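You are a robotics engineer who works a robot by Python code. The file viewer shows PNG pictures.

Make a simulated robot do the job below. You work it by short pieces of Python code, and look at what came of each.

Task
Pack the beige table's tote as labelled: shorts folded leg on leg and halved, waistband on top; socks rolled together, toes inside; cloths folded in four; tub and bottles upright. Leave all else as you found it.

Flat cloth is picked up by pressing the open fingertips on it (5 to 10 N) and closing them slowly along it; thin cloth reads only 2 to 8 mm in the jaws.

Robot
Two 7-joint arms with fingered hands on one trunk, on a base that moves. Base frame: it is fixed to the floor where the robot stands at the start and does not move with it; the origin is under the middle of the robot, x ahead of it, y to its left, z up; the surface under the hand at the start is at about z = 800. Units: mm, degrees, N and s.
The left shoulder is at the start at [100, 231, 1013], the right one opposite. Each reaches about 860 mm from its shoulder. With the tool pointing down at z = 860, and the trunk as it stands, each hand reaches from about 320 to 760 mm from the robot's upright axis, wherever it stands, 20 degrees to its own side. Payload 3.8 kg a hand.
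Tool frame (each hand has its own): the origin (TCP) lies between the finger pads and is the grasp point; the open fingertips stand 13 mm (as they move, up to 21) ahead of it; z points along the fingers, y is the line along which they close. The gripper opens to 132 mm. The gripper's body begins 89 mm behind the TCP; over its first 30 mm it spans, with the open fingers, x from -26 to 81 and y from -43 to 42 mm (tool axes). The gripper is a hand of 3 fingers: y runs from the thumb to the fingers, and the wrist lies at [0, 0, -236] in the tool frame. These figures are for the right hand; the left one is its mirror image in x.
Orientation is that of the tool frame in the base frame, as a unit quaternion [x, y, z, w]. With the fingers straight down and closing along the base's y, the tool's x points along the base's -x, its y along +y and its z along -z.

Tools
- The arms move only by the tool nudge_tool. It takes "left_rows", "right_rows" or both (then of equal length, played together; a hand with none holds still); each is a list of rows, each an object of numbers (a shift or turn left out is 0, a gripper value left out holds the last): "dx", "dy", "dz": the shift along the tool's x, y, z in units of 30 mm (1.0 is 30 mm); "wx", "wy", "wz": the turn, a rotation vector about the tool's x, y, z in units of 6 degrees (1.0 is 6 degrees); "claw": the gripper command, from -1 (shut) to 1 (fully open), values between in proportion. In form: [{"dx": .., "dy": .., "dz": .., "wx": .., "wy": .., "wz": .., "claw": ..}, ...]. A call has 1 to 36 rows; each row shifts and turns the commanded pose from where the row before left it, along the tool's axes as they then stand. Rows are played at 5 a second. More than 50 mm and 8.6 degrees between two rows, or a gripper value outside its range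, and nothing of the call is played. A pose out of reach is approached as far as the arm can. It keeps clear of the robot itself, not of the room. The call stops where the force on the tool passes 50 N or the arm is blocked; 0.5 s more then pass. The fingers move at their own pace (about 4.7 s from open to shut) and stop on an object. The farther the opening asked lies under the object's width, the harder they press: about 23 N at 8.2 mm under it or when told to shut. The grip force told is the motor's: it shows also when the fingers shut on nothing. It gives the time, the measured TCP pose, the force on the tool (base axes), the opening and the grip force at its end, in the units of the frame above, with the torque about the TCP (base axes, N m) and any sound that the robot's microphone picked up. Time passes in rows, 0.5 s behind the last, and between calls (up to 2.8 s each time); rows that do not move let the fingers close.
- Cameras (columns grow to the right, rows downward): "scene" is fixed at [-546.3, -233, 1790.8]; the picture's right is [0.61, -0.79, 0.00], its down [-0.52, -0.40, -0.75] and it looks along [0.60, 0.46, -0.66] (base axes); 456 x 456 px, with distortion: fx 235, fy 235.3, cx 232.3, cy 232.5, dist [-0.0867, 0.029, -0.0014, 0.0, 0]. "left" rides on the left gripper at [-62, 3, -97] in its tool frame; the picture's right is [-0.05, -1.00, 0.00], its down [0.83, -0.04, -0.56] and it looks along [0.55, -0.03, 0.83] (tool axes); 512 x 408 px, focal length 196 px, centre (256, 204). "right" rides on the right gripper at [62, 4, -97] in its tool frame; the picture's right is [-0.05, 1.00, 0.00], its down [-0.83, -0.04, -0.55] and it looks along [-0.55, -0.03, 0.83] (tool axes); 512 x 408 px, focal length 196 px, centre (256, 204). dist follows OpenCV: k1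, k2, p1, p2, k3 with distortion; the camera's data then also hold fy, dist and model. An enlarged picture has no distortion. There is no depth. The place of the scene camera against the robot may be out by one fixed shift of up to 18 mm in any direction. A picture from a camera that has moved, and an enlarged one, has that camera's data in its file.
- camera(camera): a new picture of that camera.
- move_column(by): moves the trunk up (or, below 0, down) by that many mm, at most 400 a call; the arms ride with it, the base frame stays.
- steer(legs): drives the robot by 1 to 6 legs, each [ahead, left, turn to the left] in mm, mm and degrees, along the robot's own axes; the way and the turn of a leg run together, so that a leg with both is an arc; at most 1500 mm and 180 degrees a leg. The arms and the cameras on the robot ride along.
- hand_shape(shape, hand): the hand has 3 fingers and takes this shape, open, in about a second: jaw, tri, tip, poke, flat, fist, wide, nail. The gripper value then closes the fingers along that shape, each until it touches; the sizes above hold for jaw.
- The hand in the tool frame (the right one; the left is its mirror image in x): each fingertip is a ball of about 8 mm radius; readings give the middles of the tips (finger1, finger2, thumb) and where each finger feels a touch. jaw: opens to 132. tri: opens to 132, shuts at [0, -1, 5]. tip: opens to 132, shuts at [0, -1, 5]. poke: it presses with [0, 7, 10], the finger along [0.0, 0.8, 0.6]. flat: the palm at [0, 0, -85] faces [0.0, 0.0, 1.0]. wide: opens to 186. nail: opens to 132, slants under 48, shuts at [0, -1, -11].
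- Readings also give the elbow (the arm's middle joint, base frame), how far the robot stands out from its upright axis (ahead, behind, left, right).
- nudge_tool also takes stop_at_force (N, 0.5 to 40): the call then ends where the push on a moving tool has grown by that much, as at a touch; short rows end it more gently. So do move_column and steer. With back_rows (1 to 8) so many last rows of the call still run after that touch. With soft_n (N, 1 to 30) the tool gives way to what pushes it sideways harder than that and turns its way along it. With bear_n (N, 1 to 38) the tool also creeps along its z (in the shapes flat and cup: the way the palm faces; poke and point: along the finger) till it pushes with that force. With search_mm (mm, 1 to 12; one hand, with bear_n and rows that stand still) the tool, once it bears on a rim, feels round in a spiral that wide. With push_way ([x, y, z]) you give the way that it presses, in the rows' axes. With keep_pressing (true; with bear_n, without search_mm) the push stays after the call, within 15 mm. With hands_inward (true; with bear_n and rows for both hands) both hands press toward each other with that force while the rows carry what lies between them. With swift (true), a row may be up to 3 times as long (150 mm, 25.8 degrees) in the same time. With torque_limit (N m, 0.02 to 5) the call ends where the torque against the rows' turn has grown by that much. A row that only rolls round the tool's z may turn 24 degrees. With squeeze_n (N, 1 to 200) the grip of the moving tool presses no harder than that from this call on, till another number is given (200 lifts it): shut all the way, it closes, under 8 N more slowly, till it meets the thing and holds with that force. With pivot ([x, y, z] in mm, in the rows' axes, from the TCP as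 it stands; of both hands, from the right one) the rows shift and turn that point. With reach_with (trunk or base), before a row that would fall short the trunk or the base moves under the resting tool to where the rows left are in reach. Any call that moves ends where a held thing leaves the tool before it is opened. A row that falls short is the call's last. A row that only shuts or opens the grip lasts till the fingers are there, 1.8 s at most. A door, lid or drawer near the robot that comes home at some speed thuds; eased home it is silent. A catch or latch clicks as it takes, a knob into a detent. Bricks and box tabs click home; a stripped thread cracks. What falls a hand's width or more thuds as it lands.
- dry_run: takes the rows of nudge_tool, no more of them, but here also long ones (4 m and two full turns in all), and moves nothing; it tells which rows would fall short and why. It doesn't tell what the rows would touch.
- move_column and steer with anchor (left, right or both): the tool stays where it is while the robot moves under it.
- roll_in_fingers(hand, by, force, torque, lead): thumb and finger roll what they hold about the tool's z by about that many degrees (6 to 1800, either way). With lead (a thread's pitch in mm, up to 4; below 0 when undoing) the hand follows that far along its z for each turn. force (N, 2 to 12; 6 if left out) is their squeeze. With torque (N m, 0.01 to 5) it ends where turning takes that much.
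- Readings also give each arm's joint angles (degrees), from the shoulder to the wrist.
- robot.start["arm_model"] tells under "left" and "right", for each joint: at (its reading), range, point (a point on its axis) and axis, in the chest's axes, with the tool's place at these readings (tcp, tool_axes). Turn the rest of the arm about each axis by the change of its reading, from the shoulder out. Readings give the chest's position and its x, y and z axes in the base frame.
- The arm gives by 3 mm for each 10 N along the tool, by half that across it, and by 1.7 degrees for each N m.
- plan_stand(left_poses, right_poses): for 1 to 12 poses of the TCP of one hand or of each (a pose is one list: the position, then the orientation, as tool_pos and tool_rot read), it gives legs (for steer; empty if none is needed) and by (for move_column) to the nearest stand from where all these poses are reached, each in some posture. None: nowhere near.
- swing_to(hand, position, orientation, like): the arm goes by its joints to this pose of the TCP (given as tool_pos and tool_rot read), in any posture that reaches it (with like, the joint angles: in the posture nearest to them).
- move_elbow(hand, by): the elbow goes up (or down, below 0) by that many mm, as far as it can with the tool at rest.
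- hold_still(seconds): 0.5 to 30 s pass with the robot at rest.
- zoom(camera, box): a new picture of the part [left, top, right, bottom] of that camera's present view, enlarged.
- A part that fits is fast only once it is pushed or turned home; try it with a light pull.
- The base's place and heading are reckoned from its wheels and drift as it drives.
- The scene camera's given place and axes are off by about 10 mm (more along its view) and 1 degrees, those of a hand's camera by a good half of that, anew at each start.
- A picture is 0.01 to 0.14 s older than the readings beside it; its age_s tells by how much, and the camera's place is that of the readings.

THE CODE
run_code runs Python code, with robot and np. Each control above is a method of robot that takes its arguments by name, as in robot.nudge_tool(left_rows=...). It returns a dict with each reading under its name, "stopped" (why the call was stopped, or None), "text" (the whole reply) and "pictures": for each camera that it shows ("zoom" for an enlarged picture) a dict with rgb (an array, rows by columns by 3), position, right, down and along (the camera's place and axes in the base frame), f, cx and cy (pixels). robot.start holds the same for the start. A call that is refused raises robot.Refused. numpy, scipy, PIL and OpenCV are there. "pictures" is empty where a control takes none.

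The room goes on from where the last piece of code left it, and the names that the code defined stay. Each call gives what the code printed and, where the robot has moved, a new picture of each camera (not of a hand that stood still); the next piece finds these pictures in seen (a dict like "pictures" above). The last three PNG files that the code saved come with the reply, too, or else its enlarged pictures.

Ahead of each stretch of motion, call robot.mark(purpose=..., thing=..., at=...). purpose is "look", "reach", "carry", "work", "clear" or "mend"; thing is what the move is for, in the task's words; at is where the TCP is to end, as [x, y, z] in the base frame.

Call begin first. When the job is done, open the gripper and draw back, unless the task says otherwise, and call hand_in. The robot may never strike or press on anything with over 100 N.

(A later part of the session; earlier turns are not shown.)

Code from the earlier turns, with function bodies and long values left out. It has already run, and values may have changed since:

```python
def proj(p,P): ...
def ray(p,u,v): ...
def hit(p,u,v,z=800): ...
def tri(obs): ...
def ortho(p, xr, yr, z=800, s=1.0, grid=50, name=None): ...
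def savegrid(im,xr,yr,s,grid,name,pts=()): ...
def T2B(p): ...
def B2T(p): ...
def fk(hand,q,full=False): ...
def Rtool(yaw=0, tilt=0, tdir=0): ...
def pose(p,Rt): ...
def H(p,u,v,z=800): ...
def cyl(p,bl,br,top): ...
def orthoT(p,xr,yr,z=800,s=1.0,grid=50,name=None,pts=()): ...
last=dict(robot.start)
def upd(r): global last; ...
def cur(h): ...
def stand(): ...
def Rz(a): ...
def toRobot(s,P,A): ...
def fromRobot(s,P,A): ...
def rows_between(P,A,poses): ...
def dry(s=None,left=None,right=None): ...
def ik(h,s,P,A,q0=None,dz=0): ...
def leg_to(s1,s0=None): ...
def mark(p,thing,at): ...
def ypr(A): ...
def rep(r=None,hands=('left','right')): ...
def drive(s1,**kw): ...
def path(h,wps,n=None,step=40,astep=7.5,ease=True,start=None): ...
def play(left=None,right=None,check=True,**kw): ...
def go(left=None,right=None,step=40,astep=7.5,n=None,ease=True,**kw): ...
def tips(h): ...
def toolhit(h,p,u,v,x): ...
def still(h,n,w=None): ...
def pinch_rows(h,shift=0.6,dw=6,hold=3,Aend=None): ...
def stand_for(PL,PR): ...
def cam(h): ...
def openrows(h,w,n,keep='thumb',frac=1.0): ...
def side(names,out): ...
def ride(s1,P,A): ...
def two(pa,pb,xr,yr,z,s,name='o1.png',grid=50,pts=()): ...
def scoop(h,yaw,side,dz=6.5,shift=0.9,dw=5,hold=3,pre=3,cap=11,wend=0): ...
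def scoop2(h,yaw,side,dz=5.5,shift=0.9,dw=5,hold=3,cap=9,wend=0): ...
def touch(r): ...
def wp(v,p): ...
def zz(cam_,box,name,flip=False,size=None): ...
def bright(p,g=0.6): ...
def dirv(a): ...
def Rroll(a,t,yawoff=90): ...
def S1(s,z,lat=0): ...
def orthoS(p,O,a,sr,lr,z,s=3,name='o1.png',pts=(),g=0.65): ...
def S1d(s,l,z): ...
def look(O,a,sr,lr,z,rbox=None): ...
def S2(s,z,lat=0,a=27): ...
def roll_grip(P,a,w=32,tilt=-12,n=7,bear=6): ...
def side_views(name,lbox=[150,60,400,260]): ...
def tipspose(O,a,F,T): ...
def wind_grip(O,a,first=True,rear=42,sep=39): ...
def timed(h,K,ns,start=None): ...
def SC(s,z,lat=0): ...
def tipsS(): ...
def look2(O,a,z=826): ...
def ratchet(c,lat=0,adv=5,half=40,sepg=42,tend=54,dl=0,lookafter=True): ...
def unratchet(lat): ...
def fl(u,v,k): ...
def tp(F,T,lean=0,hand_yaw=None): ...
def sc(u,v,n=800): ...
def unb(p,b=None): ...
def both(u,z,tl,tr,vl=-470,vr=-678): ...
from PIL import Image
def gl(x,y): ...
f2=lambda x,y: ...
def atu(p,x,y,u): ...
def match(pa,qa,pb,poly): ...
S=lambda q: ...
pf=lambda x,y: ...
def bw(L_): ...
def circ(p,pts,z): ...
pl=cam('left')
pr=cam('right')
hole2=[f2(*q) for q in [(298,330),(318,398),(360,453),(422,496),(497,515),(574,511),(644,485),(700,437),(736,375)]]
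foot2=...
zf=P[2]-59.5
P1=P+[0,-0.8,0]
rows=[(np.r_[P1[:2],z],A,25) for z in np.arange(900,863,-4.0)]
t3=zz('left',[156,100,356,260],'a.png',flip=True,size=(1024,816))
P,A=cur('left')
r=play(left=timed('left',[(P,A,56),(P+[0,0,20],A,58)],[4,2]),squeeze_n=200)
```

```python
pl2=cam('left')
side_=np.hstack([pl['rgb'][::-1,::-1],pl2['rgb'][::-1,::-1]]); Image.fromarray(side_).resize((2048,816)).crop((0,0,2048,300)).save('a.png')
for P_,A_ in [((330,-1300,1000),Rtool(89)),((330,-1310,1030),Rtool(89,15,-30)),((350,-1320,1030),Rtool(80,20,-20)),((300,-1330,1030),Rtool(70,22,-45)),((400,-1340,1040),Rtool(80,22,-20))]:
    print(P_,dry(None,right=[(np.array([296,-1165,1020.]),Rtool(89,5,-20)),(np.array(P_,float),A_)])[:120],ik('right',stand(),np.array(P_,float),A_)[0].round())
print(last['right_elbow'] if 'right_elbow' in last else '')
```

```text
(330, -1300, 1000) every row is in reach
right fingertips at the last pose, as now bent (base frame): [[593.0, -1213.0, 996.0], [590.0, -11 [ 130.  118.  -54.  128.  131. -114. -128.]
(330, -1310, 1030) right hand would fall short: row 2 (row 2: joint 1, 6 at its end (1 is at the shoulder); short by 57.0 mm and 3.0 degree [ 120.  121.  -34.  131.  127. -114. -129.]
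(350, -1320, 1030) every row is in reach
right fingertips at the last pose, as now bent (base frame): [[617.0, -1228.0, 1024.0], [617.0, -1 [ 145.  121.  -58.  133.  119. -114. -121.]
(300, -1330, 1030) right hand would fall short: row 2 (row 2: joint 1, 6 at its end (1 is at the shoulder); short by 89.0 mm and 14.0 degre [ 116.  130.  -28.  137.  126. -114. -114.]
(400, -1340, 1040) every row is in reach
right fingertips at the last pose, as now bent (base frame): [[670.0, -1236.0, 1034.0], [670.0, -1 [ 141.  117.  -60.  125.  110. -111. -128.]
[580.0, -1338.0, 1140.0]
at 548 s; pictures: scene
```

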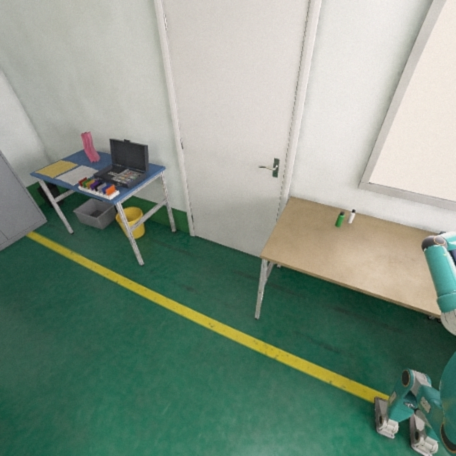

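```python
side_=np.hstack([pl['rgb'][::-1,::-1][:130],pl2['rgb'][::-1,::-1][:130]]); Image.fromarray(side_).resize((2048,260)).save('a.png')
Image.fromarray(np.vstack([pl['rgb'][::-1,::-1][:130,100:400],pl2['rgb'][::-1,::-1][:130,100:400]])).resize((1200,1040)).save('b.png')
```

```text
at 548 s; pictures: b.png
```

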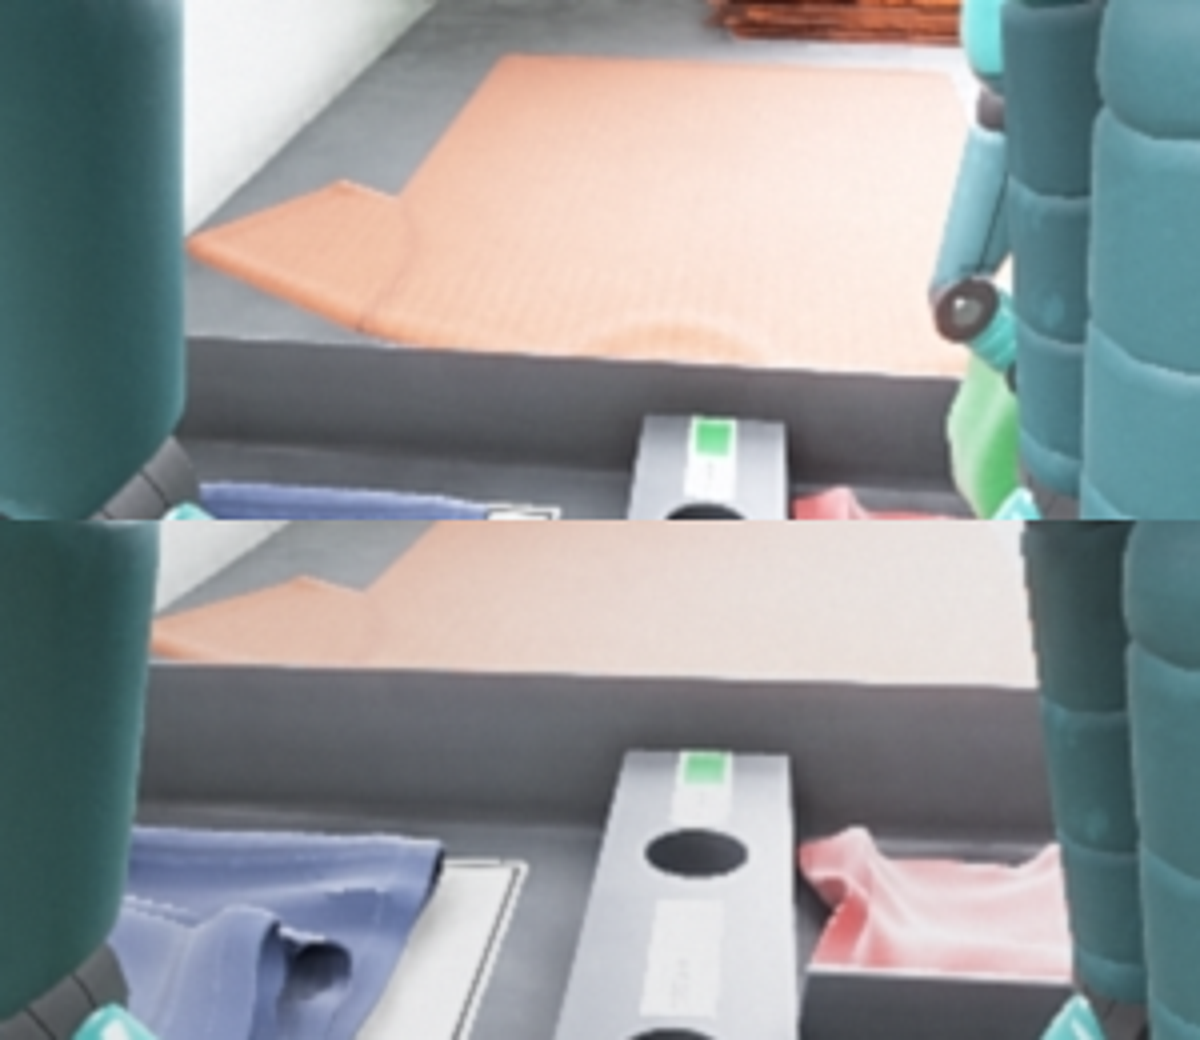

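```python
ua=lambda x,y:(512-(100+x/4),408-y/4); ub=lambda x,y:(512-(100+x/4),408-(y-520)/4)
for a,b in [((345,181),(303,576)),((402,197),(365,592)),((646,416),(626,752)),((845,488),(858,827)),((795,499),(801,847))]:
    X,e=tri([(pl,*ua(*a)),(pl2,*ub(*b))]); print(B2T(X),np.round(e,1))
```

```text
[  857.4 -1614.5   813.1] [1.7 1.7]
[  808.5 -1603.9   807.3] [1.7 1.7]
[  581.7 -1232.5   842.4] [0.6 0.6]
[  481.4 -1200.1   829.9] [0.8 0.8]
[  503.2 -1205.2   819. ] [0.4 0.4]
at 548 s; pictures: none, as the robot has not moved
```

```python
mark('mend','red cloth',(402,-1115,935))
r=go(left=[((545,-915,945),Rtool(85),56),((470,-1030,960),Rtool(42),42),((402,-1115,935),Rtool(0),28)],
     right=[((300,-1168,1025),Rtool(89,5,-20),0),((400,-1340,1040),Rtool(80,22,-20),0)],step=26,astep=7); rep(r)
pl=cam('left'); pr=cam('right')
Image.fromarray(pr['rgb'][::-1,::-1]).resize((1024,816)).save('b.png')
za=zz('left',[126,60,386,268],'a.png',size=(1024,816))
```

```text
t 551.3 stopped: None []
  left [  402.9 -1115.1   934.9] yaw/tilt/dir [  0.1   0.3 -51.1] w 29.4 g 0.2 F [ 0.7 -0.4 -0.2] q [141.  16. -66.  81. -75. 100.   9.]
  right [  400.2 -1340.3  1039.9] yaw/tilt/dir [ 81.1  22.  -20.1] w 6.8 g 23.1 F [-0.6  0.1 -0.7] q [ 134.  118.  -54.  125.  110. -109. -129.]
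  stand [  28.4 -946.7   -0.1]
at 553 s; pictures: scene, right, left, b.png, a.png
```

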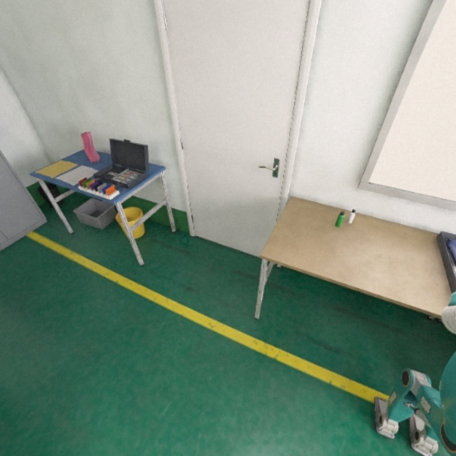

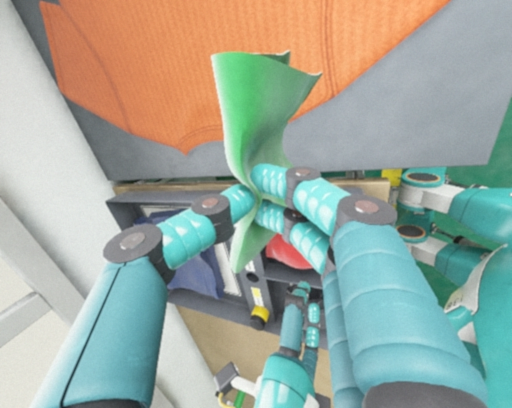

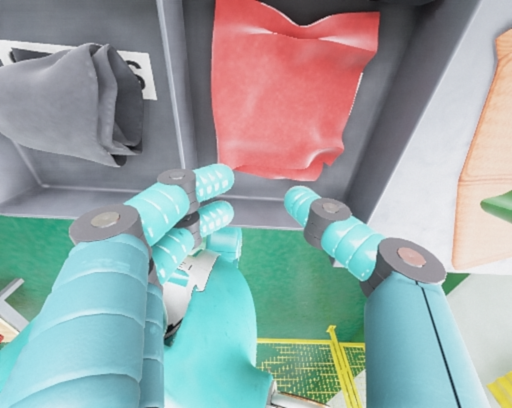

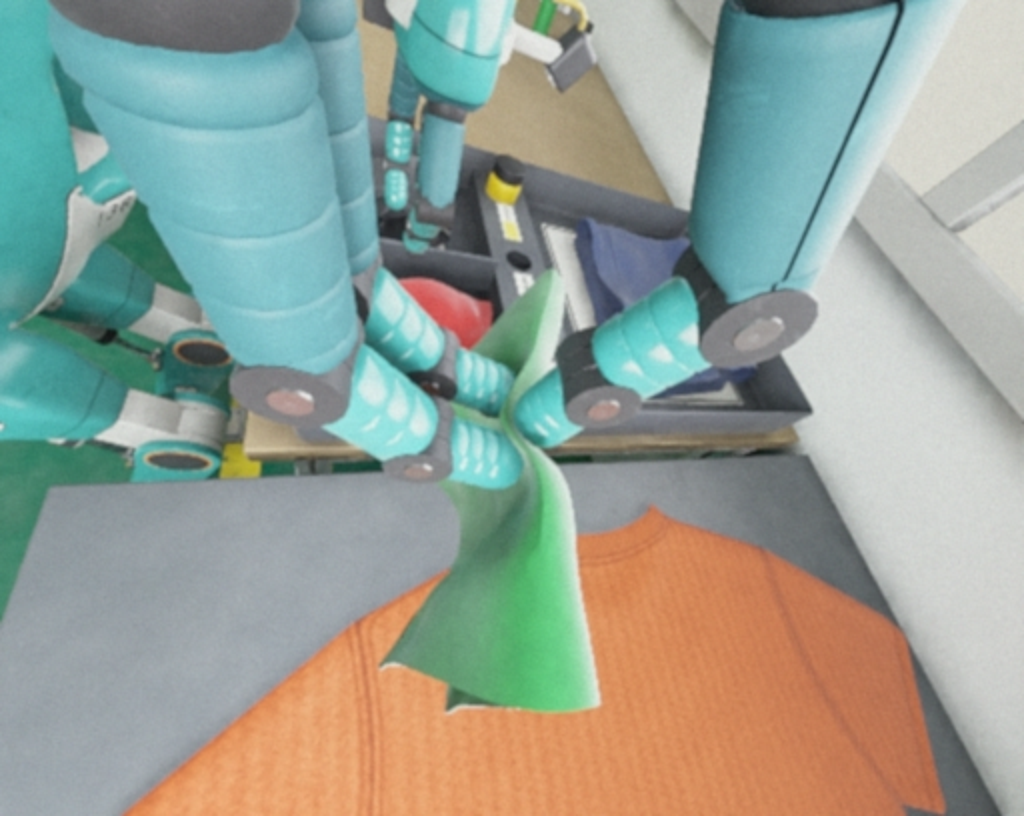

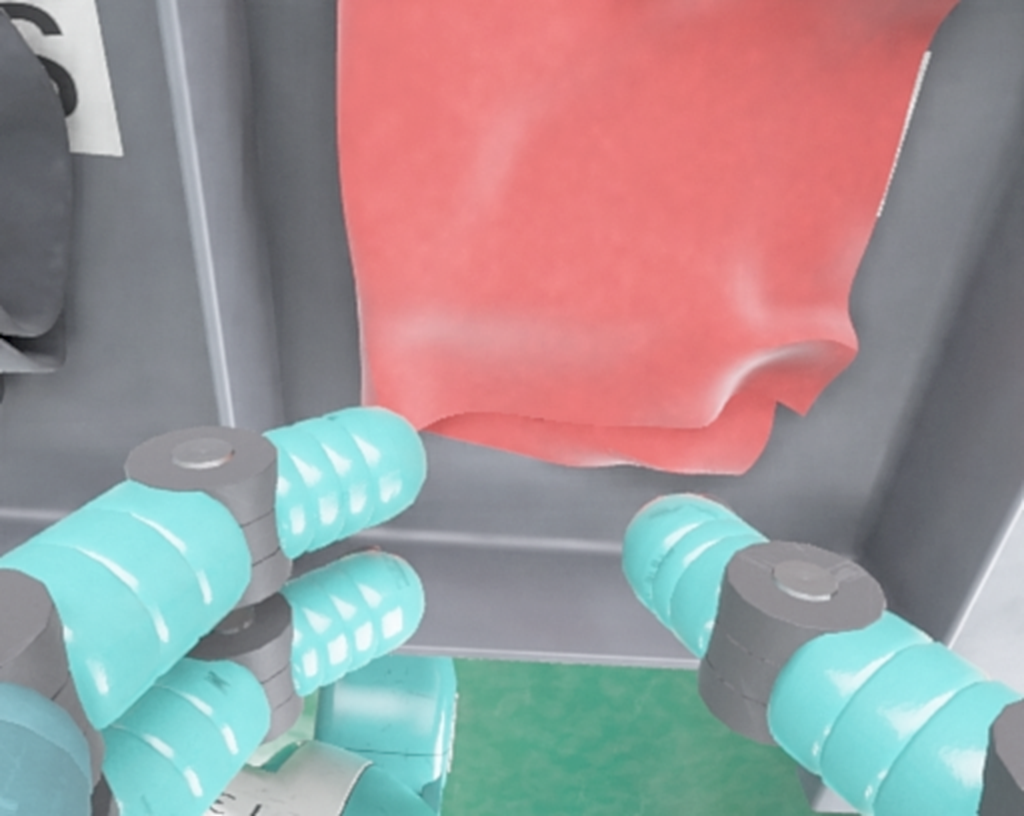

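```python
za=zz('left',[170,0,410,192],'a.png',size=(1024,816))
orthoT(za,(330,550),(-1250,-1030),z=815,s=3.5,grid=20,name='d.png')
print(B2T(za['position']))
```

```text
[  464.6 -1110.9  1032.3]
at 553 s; pictures: a.png, d.png
```

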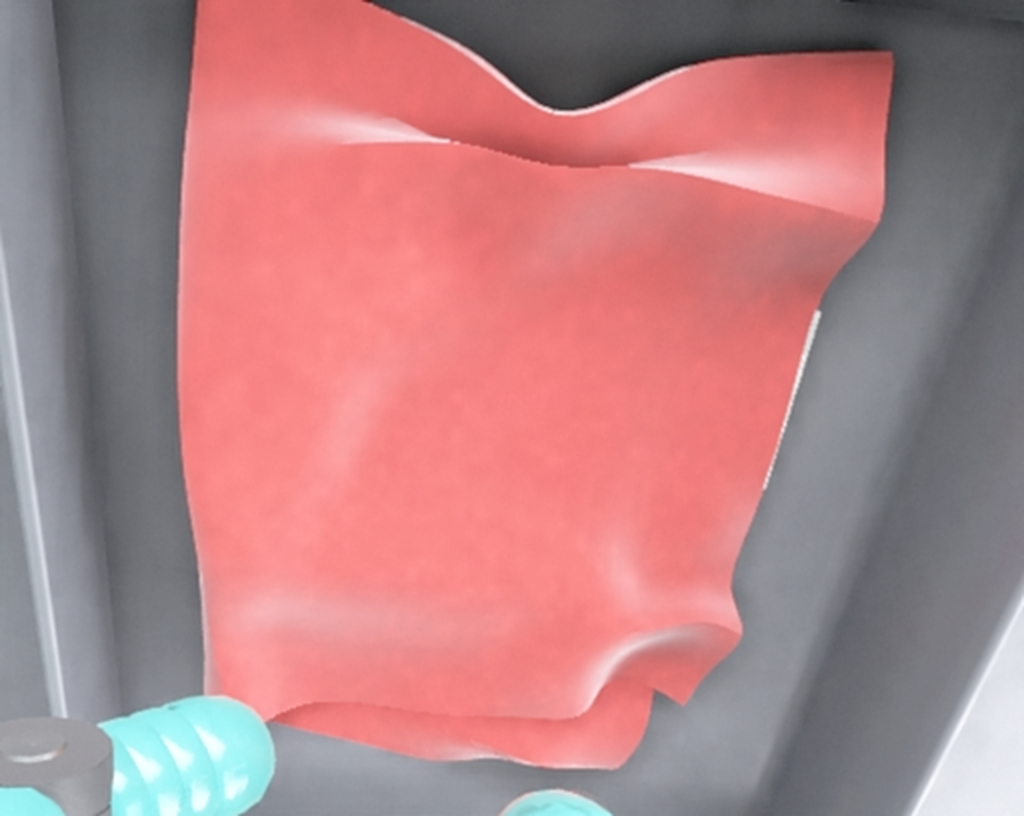

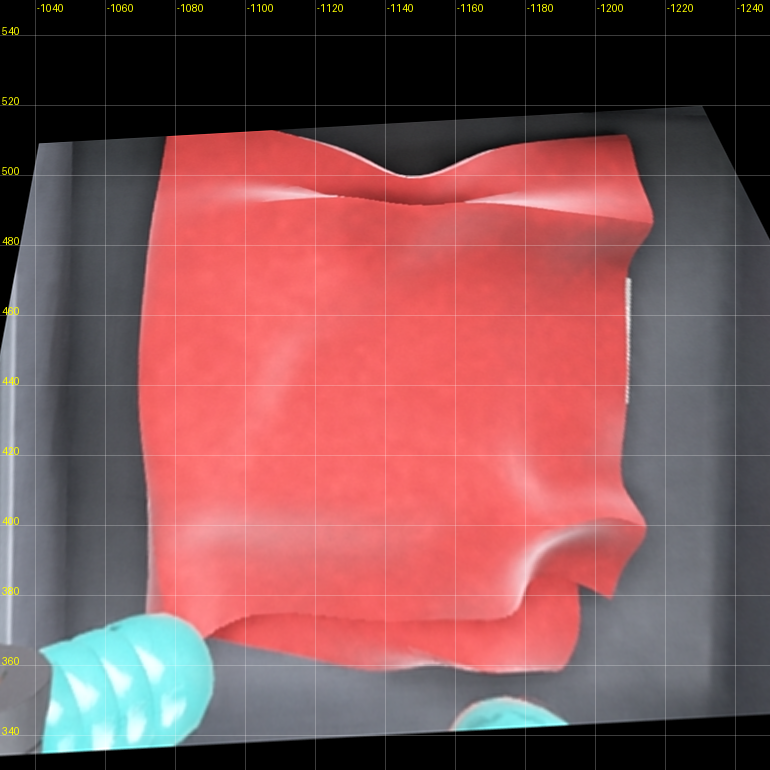

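```python
L_=[((384,-1135,822),Rtool(0)),((388,-1135,900),Rtool(0)),((400,-1130,1000),Rtool(0,12,-35)),((415,-1105,1105),Rtool(0,28,-35)),((440,-1020,1160),Rtool(0,38,-25)),((520,-830,1160),Rtool(0,42,-5)),((640,-745,1110),Rtool(0,38,0)),((640,-745,1055),Rtool(0,30,0)),((540,-745,985),Rtool(0,15,0)),((430,-745,880),Rtool(0,0,0)),((388,-745,822),Rtool(0))]
L_=[(np.array(p,float),a) for p,a in L_]
print(dry(None,left=L_)[:300])
q=None
for p,a in L_:
    q,e=ik('left',stand(),p,a,q0=q); print(p,q.round(),round(e,2))
```

```text
every row is in reach
left fingertips at the last pose, as now bent (base frame): [[545.0, -621.0, 818.0], [521.0, -625.0, 818.0], [542.0, -667.0, 819.0]]
[  384. -1135.   822.] [133.  11. -74.  86. -83.  91.  14.] 0.0
[  388. -1135.   900.] [140.  12. -68.  81. -77.  98.  11.] 0.0
[  400. -1130.  1000.] [149.  18. -62.  84. -78.  99.  12.] 0.0
[  415. -1105.  1105.] [156.  27. -57.  89. -82. 100.  11.] 0.0
[  440. -1020.  1160.] [157.  41. -54.  99. -85. 104.   7.] 0.0
[ 520. -830. 1160.] [150.  66. -54. 108. -89. 109. -15.] 0.0
[ 640. -745. 1110.] [140.  72. -60.  94. -97.  99. -37.] 0.0
[ 640. -745. 1055.] [135.  71. -62.  94. -94.  99. -37.] 0.0
[ 540. -745.  985.] [131.  78. -62. 110. -79. 102. -26.] 0.0
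[ 430. -745.  880.] [122.  84. -65. 129. -70.  95. -15.] 0.0
[ 388. -745.  822.] [116.  87. -68. 141. -76.  88.  -8.] 0.0
at 553 s; pictures: scene
```

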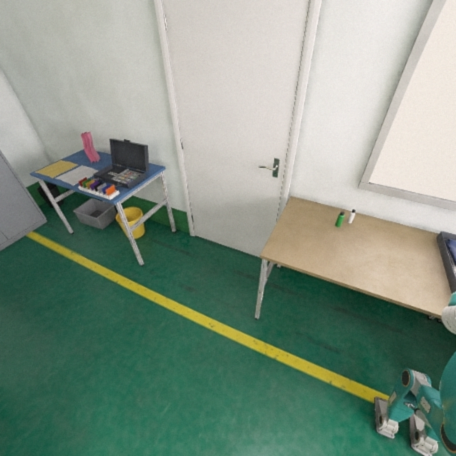

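```python
mark('mend','red cloth',(385,-1135,820))
r=go(left=[((387,-1133,870),Rtool(0),30),((385,-1135,826),Rtool(0),30)],step=24); rep(r,('left',))
za=zz('left',[126,60,386,268],'a.png',size=(800,640))
r=play(left=still('left',4,30)+pinch_rows('left',shift=0,dw=4.5,hold=4),bear_n=7); rep(r,('left',))
zb=zz('left',[126,60,386,268],'b.png',size=(800,640)); side(['a.png','b.png'],'c.png')
```

```text
t 554.5 stopped: None []
  left [  384.5 -1135.1   826.1] yaw/tilt/dir [-0.1  0.2 83.8] w 30.6 g 0.1 F [ 0.9 -0.3 -0.2] q [133.  11. -74.  85. -82.  92.  13.]
  stand [  28.4 -946.7   -0.1]
t 558.9 stopped: None []
  left [  384.1 -1135.    819.5] yaw/tilt/dir [-0.1  0.3 57.2] w 9.2 g 22.9 F [-0.1 -0.7  6.8] q [133.  11. -74.  85. -83.  91.  13.]
  stand [  28.4 -946.7   -0.1]
at 559 s; pictures: scene, left, c.png
```

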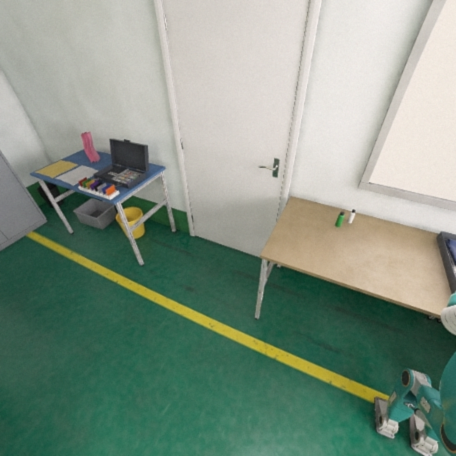

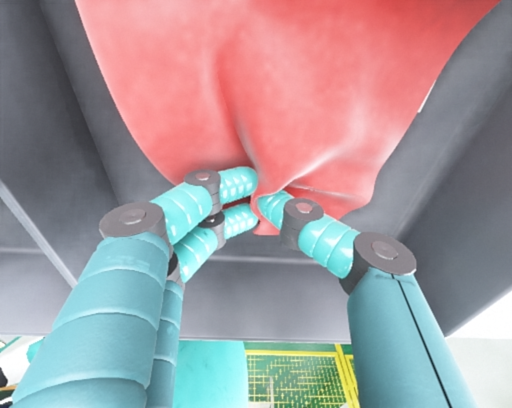

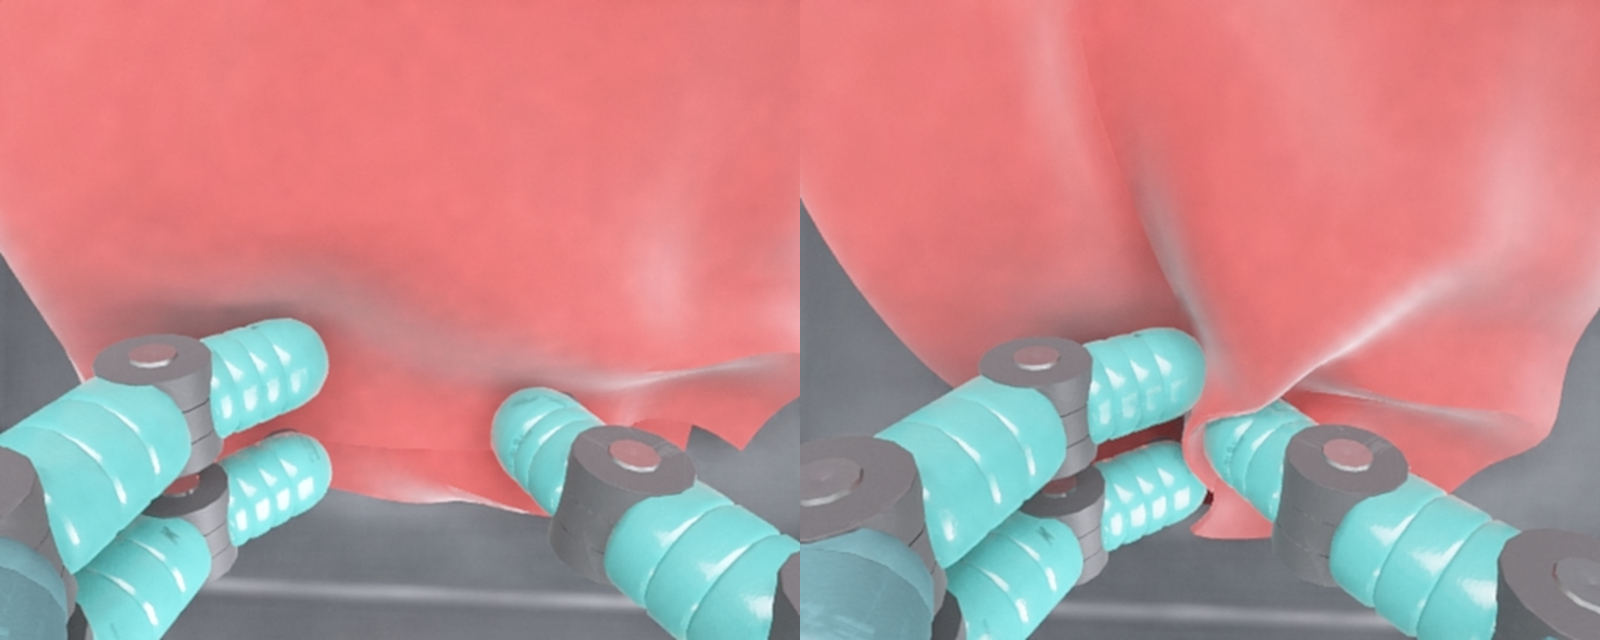

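```python
r=go(left=[((386,-1135,850),Rtool(0),0),((390,-1135,905),Rtool(0),0),((400,-1130,1000),Rtool(0,12,-35),0)],step=20); rep(r,('left',))
pr=cam('right'); pl=cam('left')
za=zz('right',[220,210,380,338],'a.png',flip=True,size=(1024,816))
```

```text
t 561.8 stopped: None []
  left [  401.1 -1130.1   997.1] yaw/tilt/dir [ -0.4  11.8 -34.6] w 7.2 g 23.1 F [ 0.5 -0.4 -0.7] q [148.  18. -63.  84. -78.  99.  12.]
  stand [  28.4 -946.7   -0.1]
at 562 s; pictures: scene, left, a.png
```

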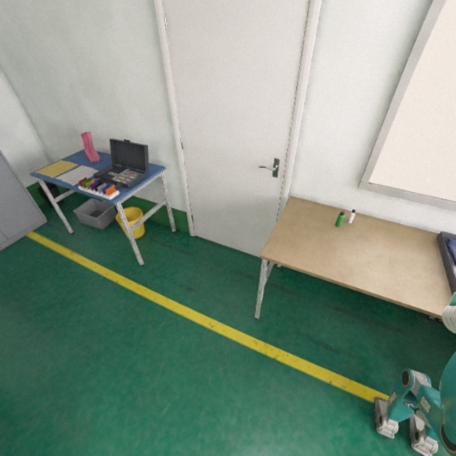

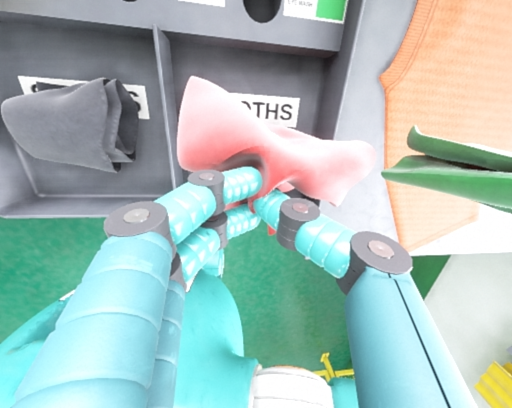

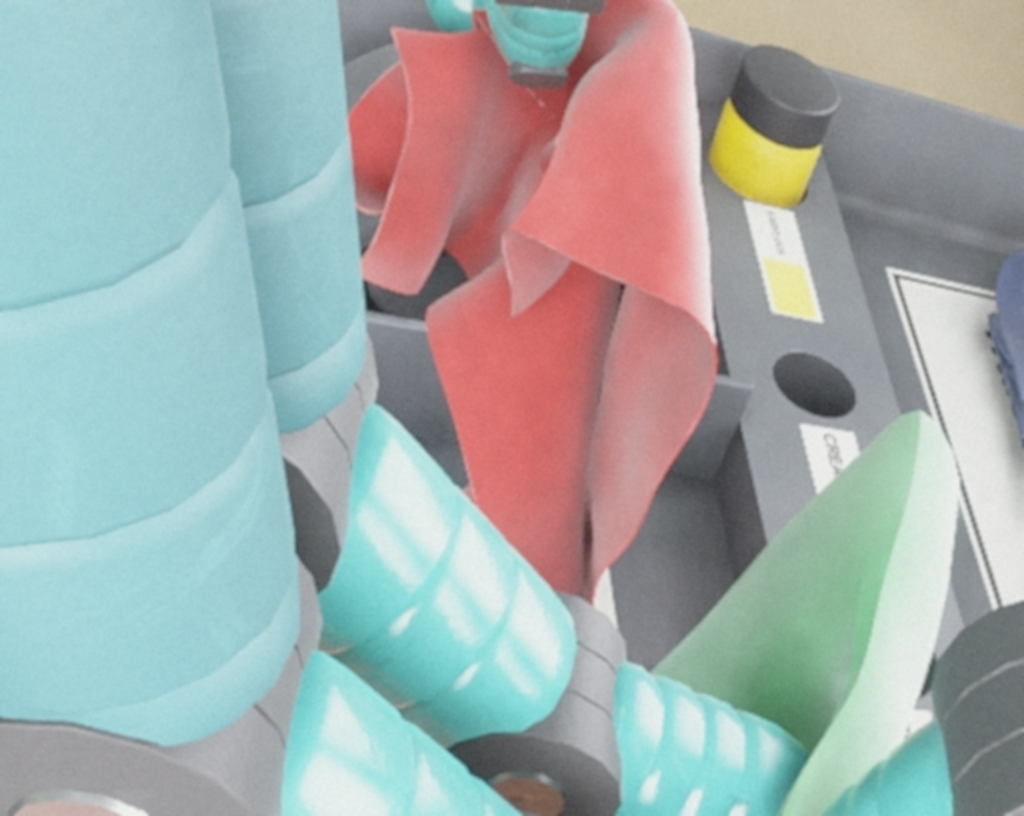

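```python
mark('mend','red cloth',(640,-745,1115))
r=go(left=[((412,-1112,1105),Rtool(0,27,-35),0),((430,-1030,1165),Rtool(0,38,-25),0),((480,-830,1165),Rtool(0,42,-5),0),((630,-742,1120),Rtool(0,38,0),0)],step=24); rep(r,('left',))
r=upd(robot.hold_still(seconds=0.6))
pr=cam('right'); pl=cam('left')
gs=zz('scene',[396,190,456,290],'b.png',size=(900,900))
za=zz('right',[200,250,400,408],'a.png',flip=True,size=(1024,816))
```

```text
t 568.0 stopped: None []
  left [ 630.8 -741.6 1118.4] yaw/tilt/dir [-0.  37.9 -0.4] w 6.8 g 22.6 F [ 1.  -0.5 -0.5] q [141.  73. -61.  95. -96.  99. -37.]
  stand [  28.4 -946.7   -0.1]
at 572 s; pictures: scene, left, b.png, a.png
```

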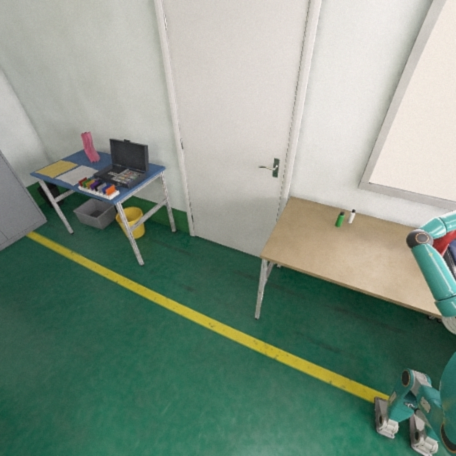

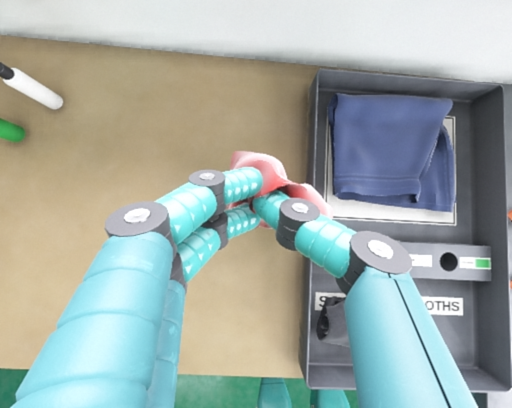

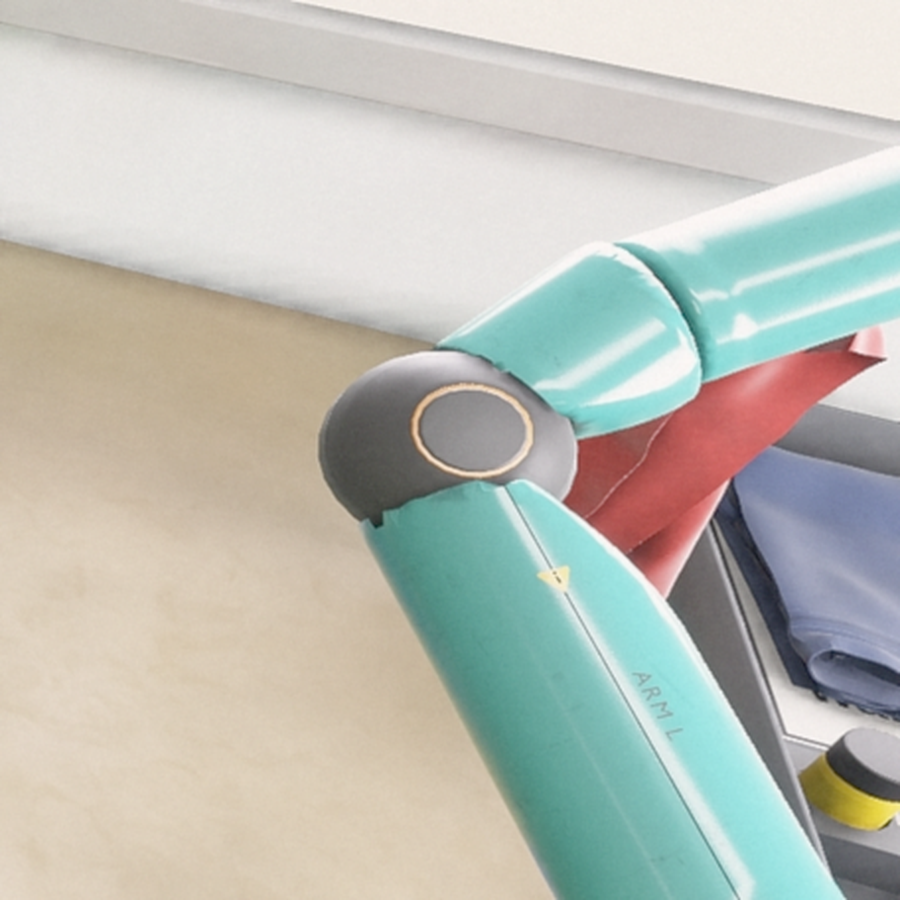

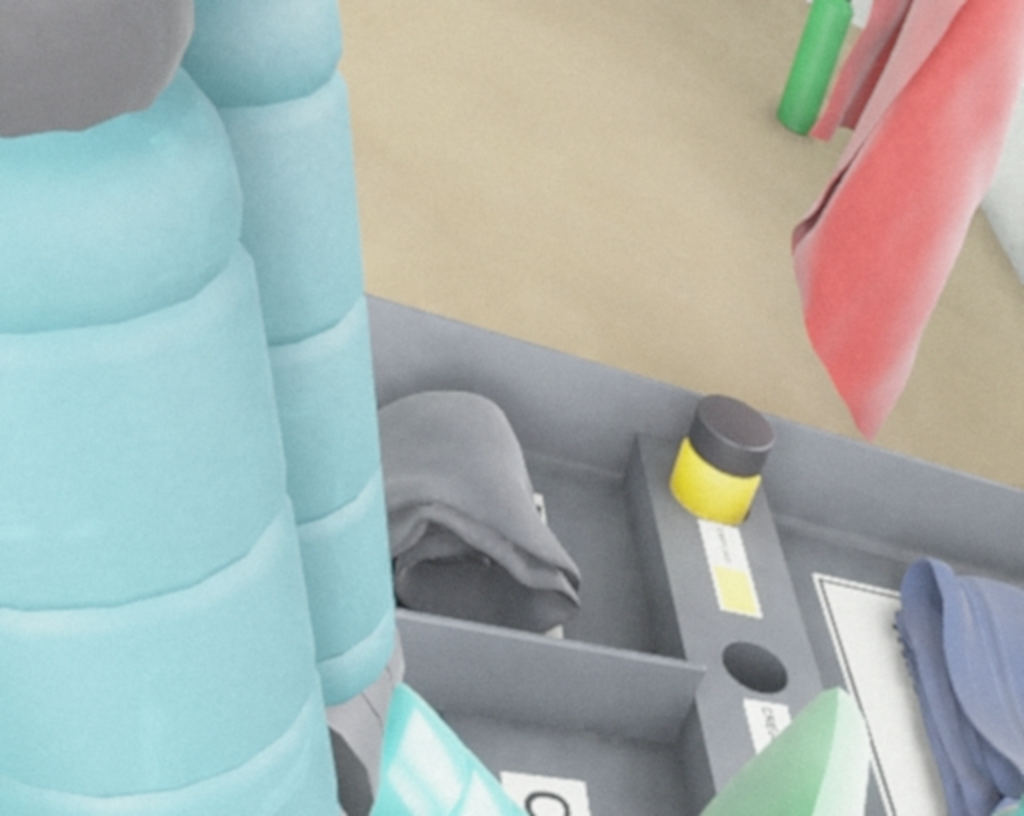

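```python
mark('carry','green cloth',(292,-1143,980))
r=go(right=[((330,-1215,1030),Rtool(86,9,-20),0),((294,-1146,1016),Rtool(89,3,0),0),((292,-1143,980),Rtool(89),0)],step=22); rep(r,('right',))
pr=cam('right')
za=zz('right',[0,290,150,408],'a.png',flip=True,size=(1024,816))
zb=zz('left',[206,130,346,242],'b.png',size=(1024,816))
gz=zz('right',[140,20,380,300],'c.png',flip=True,size=(1024,816))
```

```text
t 575.7 stopped: None []
  right [  292.3 -1142.4   980.1] yaw/tilt/dir [ 88.7   0.2 128.2] w 6.8 g 22.0 F [-0.3 -0.1 -0.5] q [ 138.   88.  -50.  140.  140. -102.  -86.]
  stand [  28.4 -946.7   -0.1]
at 576 s; pictures: scene, right, a.png, b.png, c.png
```

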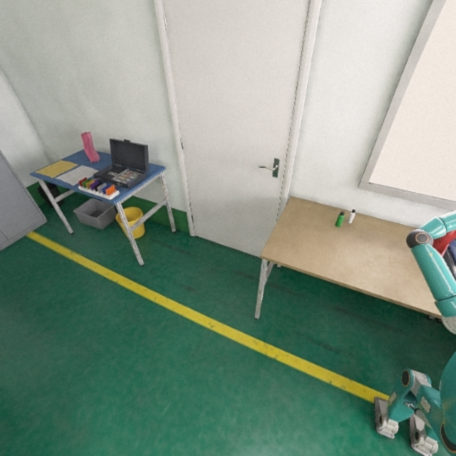

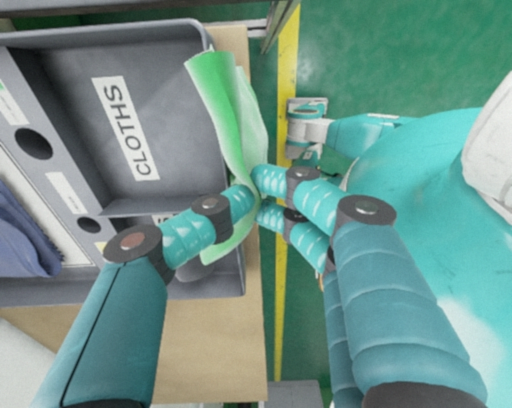

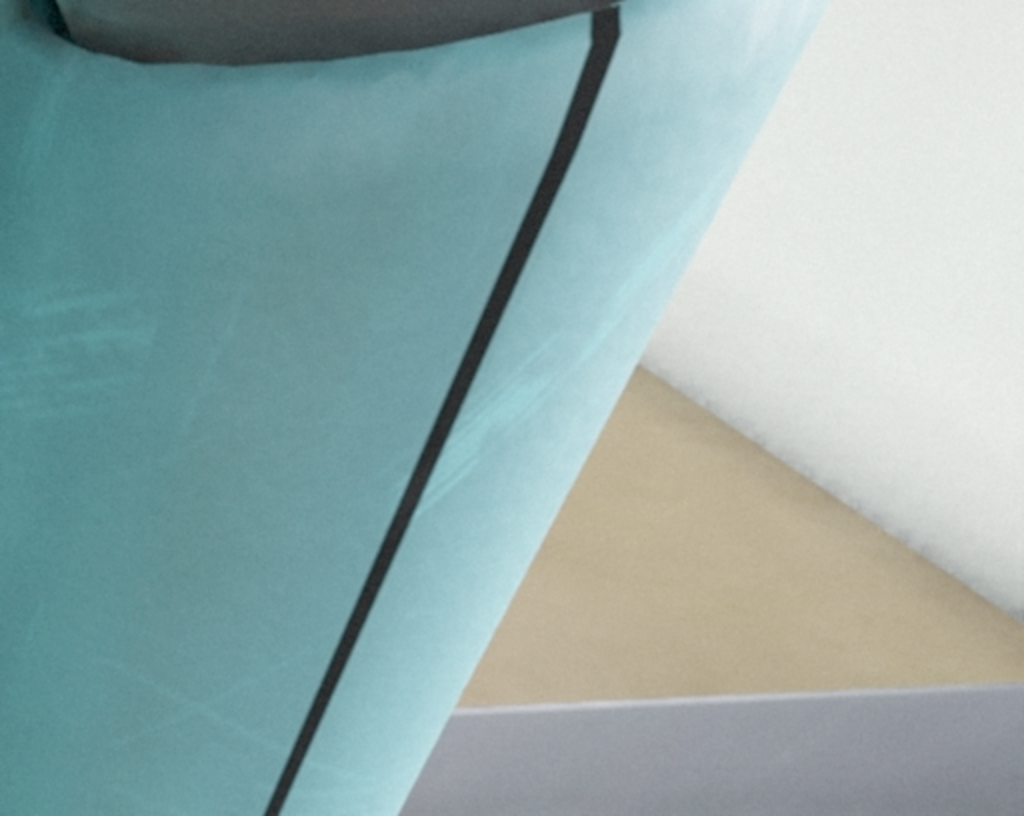

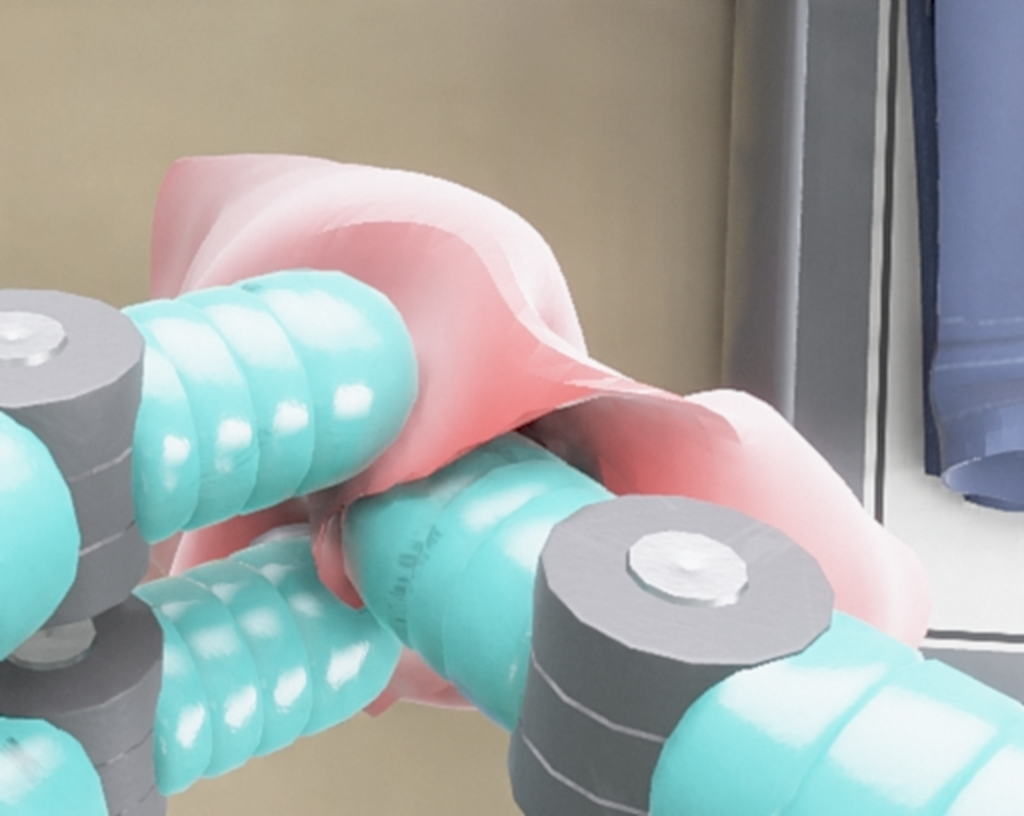

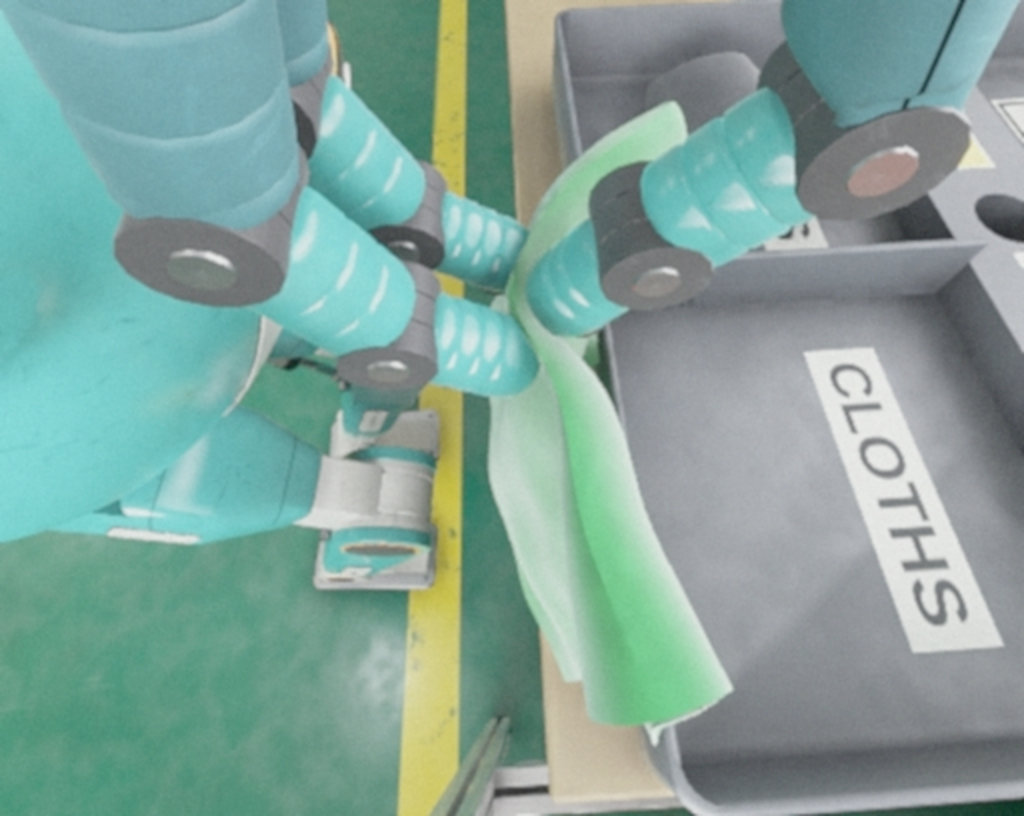

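```python
mark('carry','green cloth',(472,-1143,833))
r=go(right=[((302,-1143,964),Rtool(89),0),((352,-1143,942),Rtool(89,6,180),0),((408,-1143,912),Rtool(89,15,180),0)],step=14); rep(r,('right',))
pr=cam('right')
gz=zz('right',[130,0,450,300],'c.png',flip=True,size=(1024,816))
za=zz('right',[60,300,200,408],'a.png',flip=True,size=(1024,816))
```

```text
t 579.2 stopped: None []
  right [  408.4 -1143.2   912.9] yaw/tilt/dir [ 88.7  14.5 179.6] w 6.8 g 23.0 F [-0.5 -0.1 -0.6] q [ 123.   79.  -64.  119.  124. -104. -106.]
  stand [  28.4 -946.7   -0.1]
at 580 s; pictures: scene, right, c.png, a.png
```

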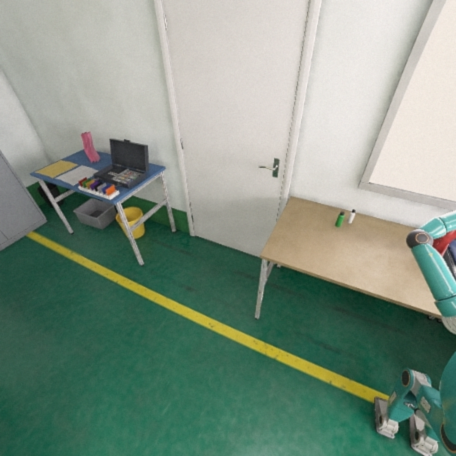

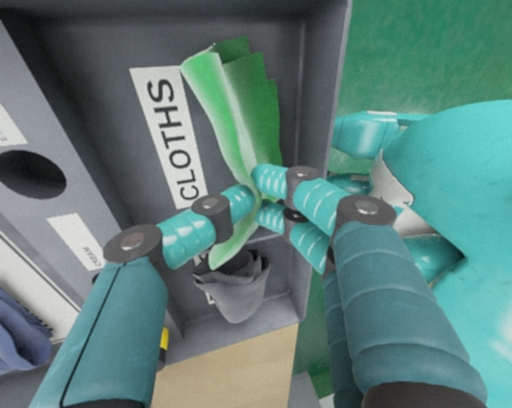

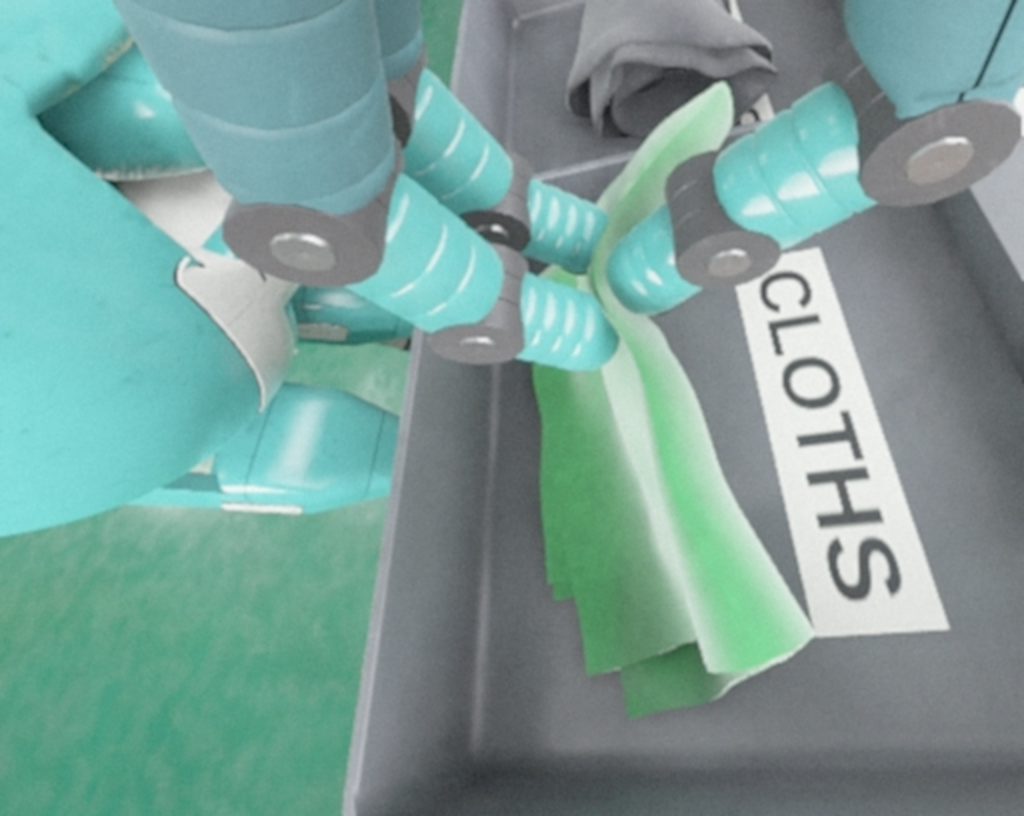

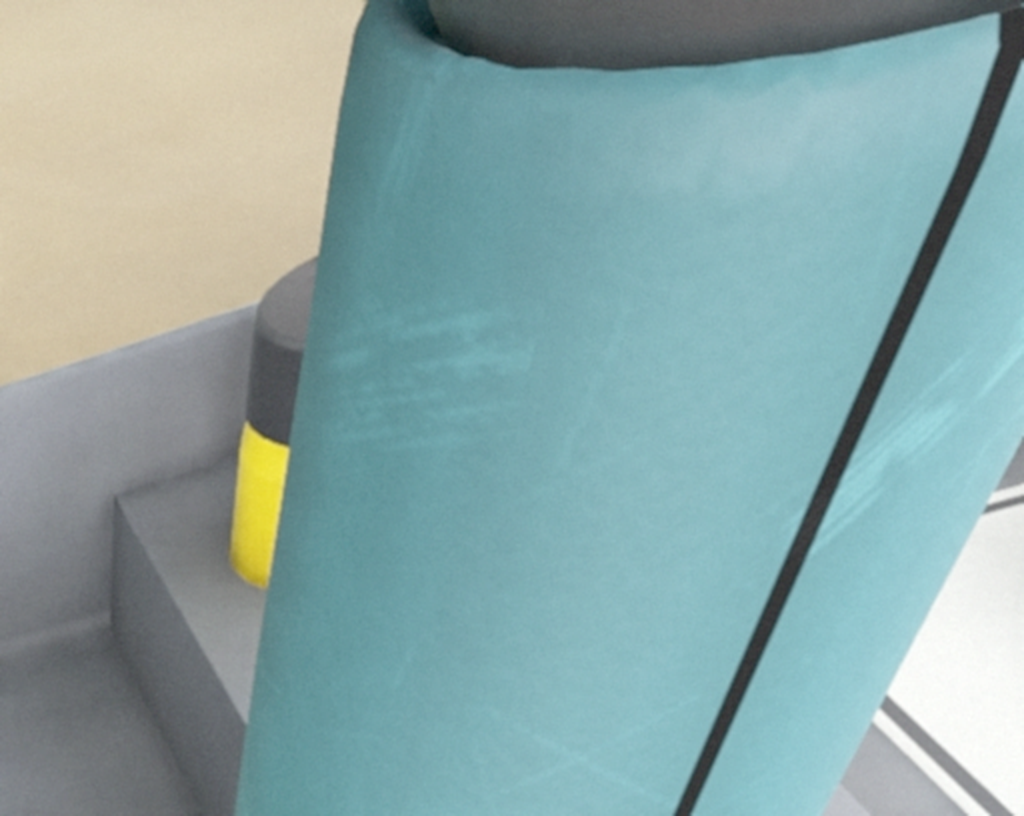

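```python
for q in [(262,52),(246,38),(275,80),(277,86)]: print(q,H(pr,*q,811).round())
r=go(right=[((446,-1141,888),Rtool(89,19,180),0),((472,-1140,858),Rtool(89,22,180),0),((482,-1140,834),Rtool(89,22,180),0)],step=13)
rep(r,('right',))
pr=cam('right')
gz=zz('right',[110,0,470,300],'c.png',flip=True,size=(1024,816))
```

```text
(262, 52) [  371. -1218.   811.]
(246, 38) [  383. -1228.   811.]
(275, 80) [  360. -1198.   811.]
(277, 86) [  358. -1193.   811.]
t 581.9 stopped: None []
  right [  481.5 -1139.8   833.2] yaw/tilt/dir [  89.1   22.3 -178.7] w 6.8 g 23.4 F [-0.3 -0.1 -0.5] q [ 115.   68.  -70.   99.  115. -105. -119.]
  stand [  28.4 -946.7   -0.1]
at 582 s; pictures: scene, right, c.png
```

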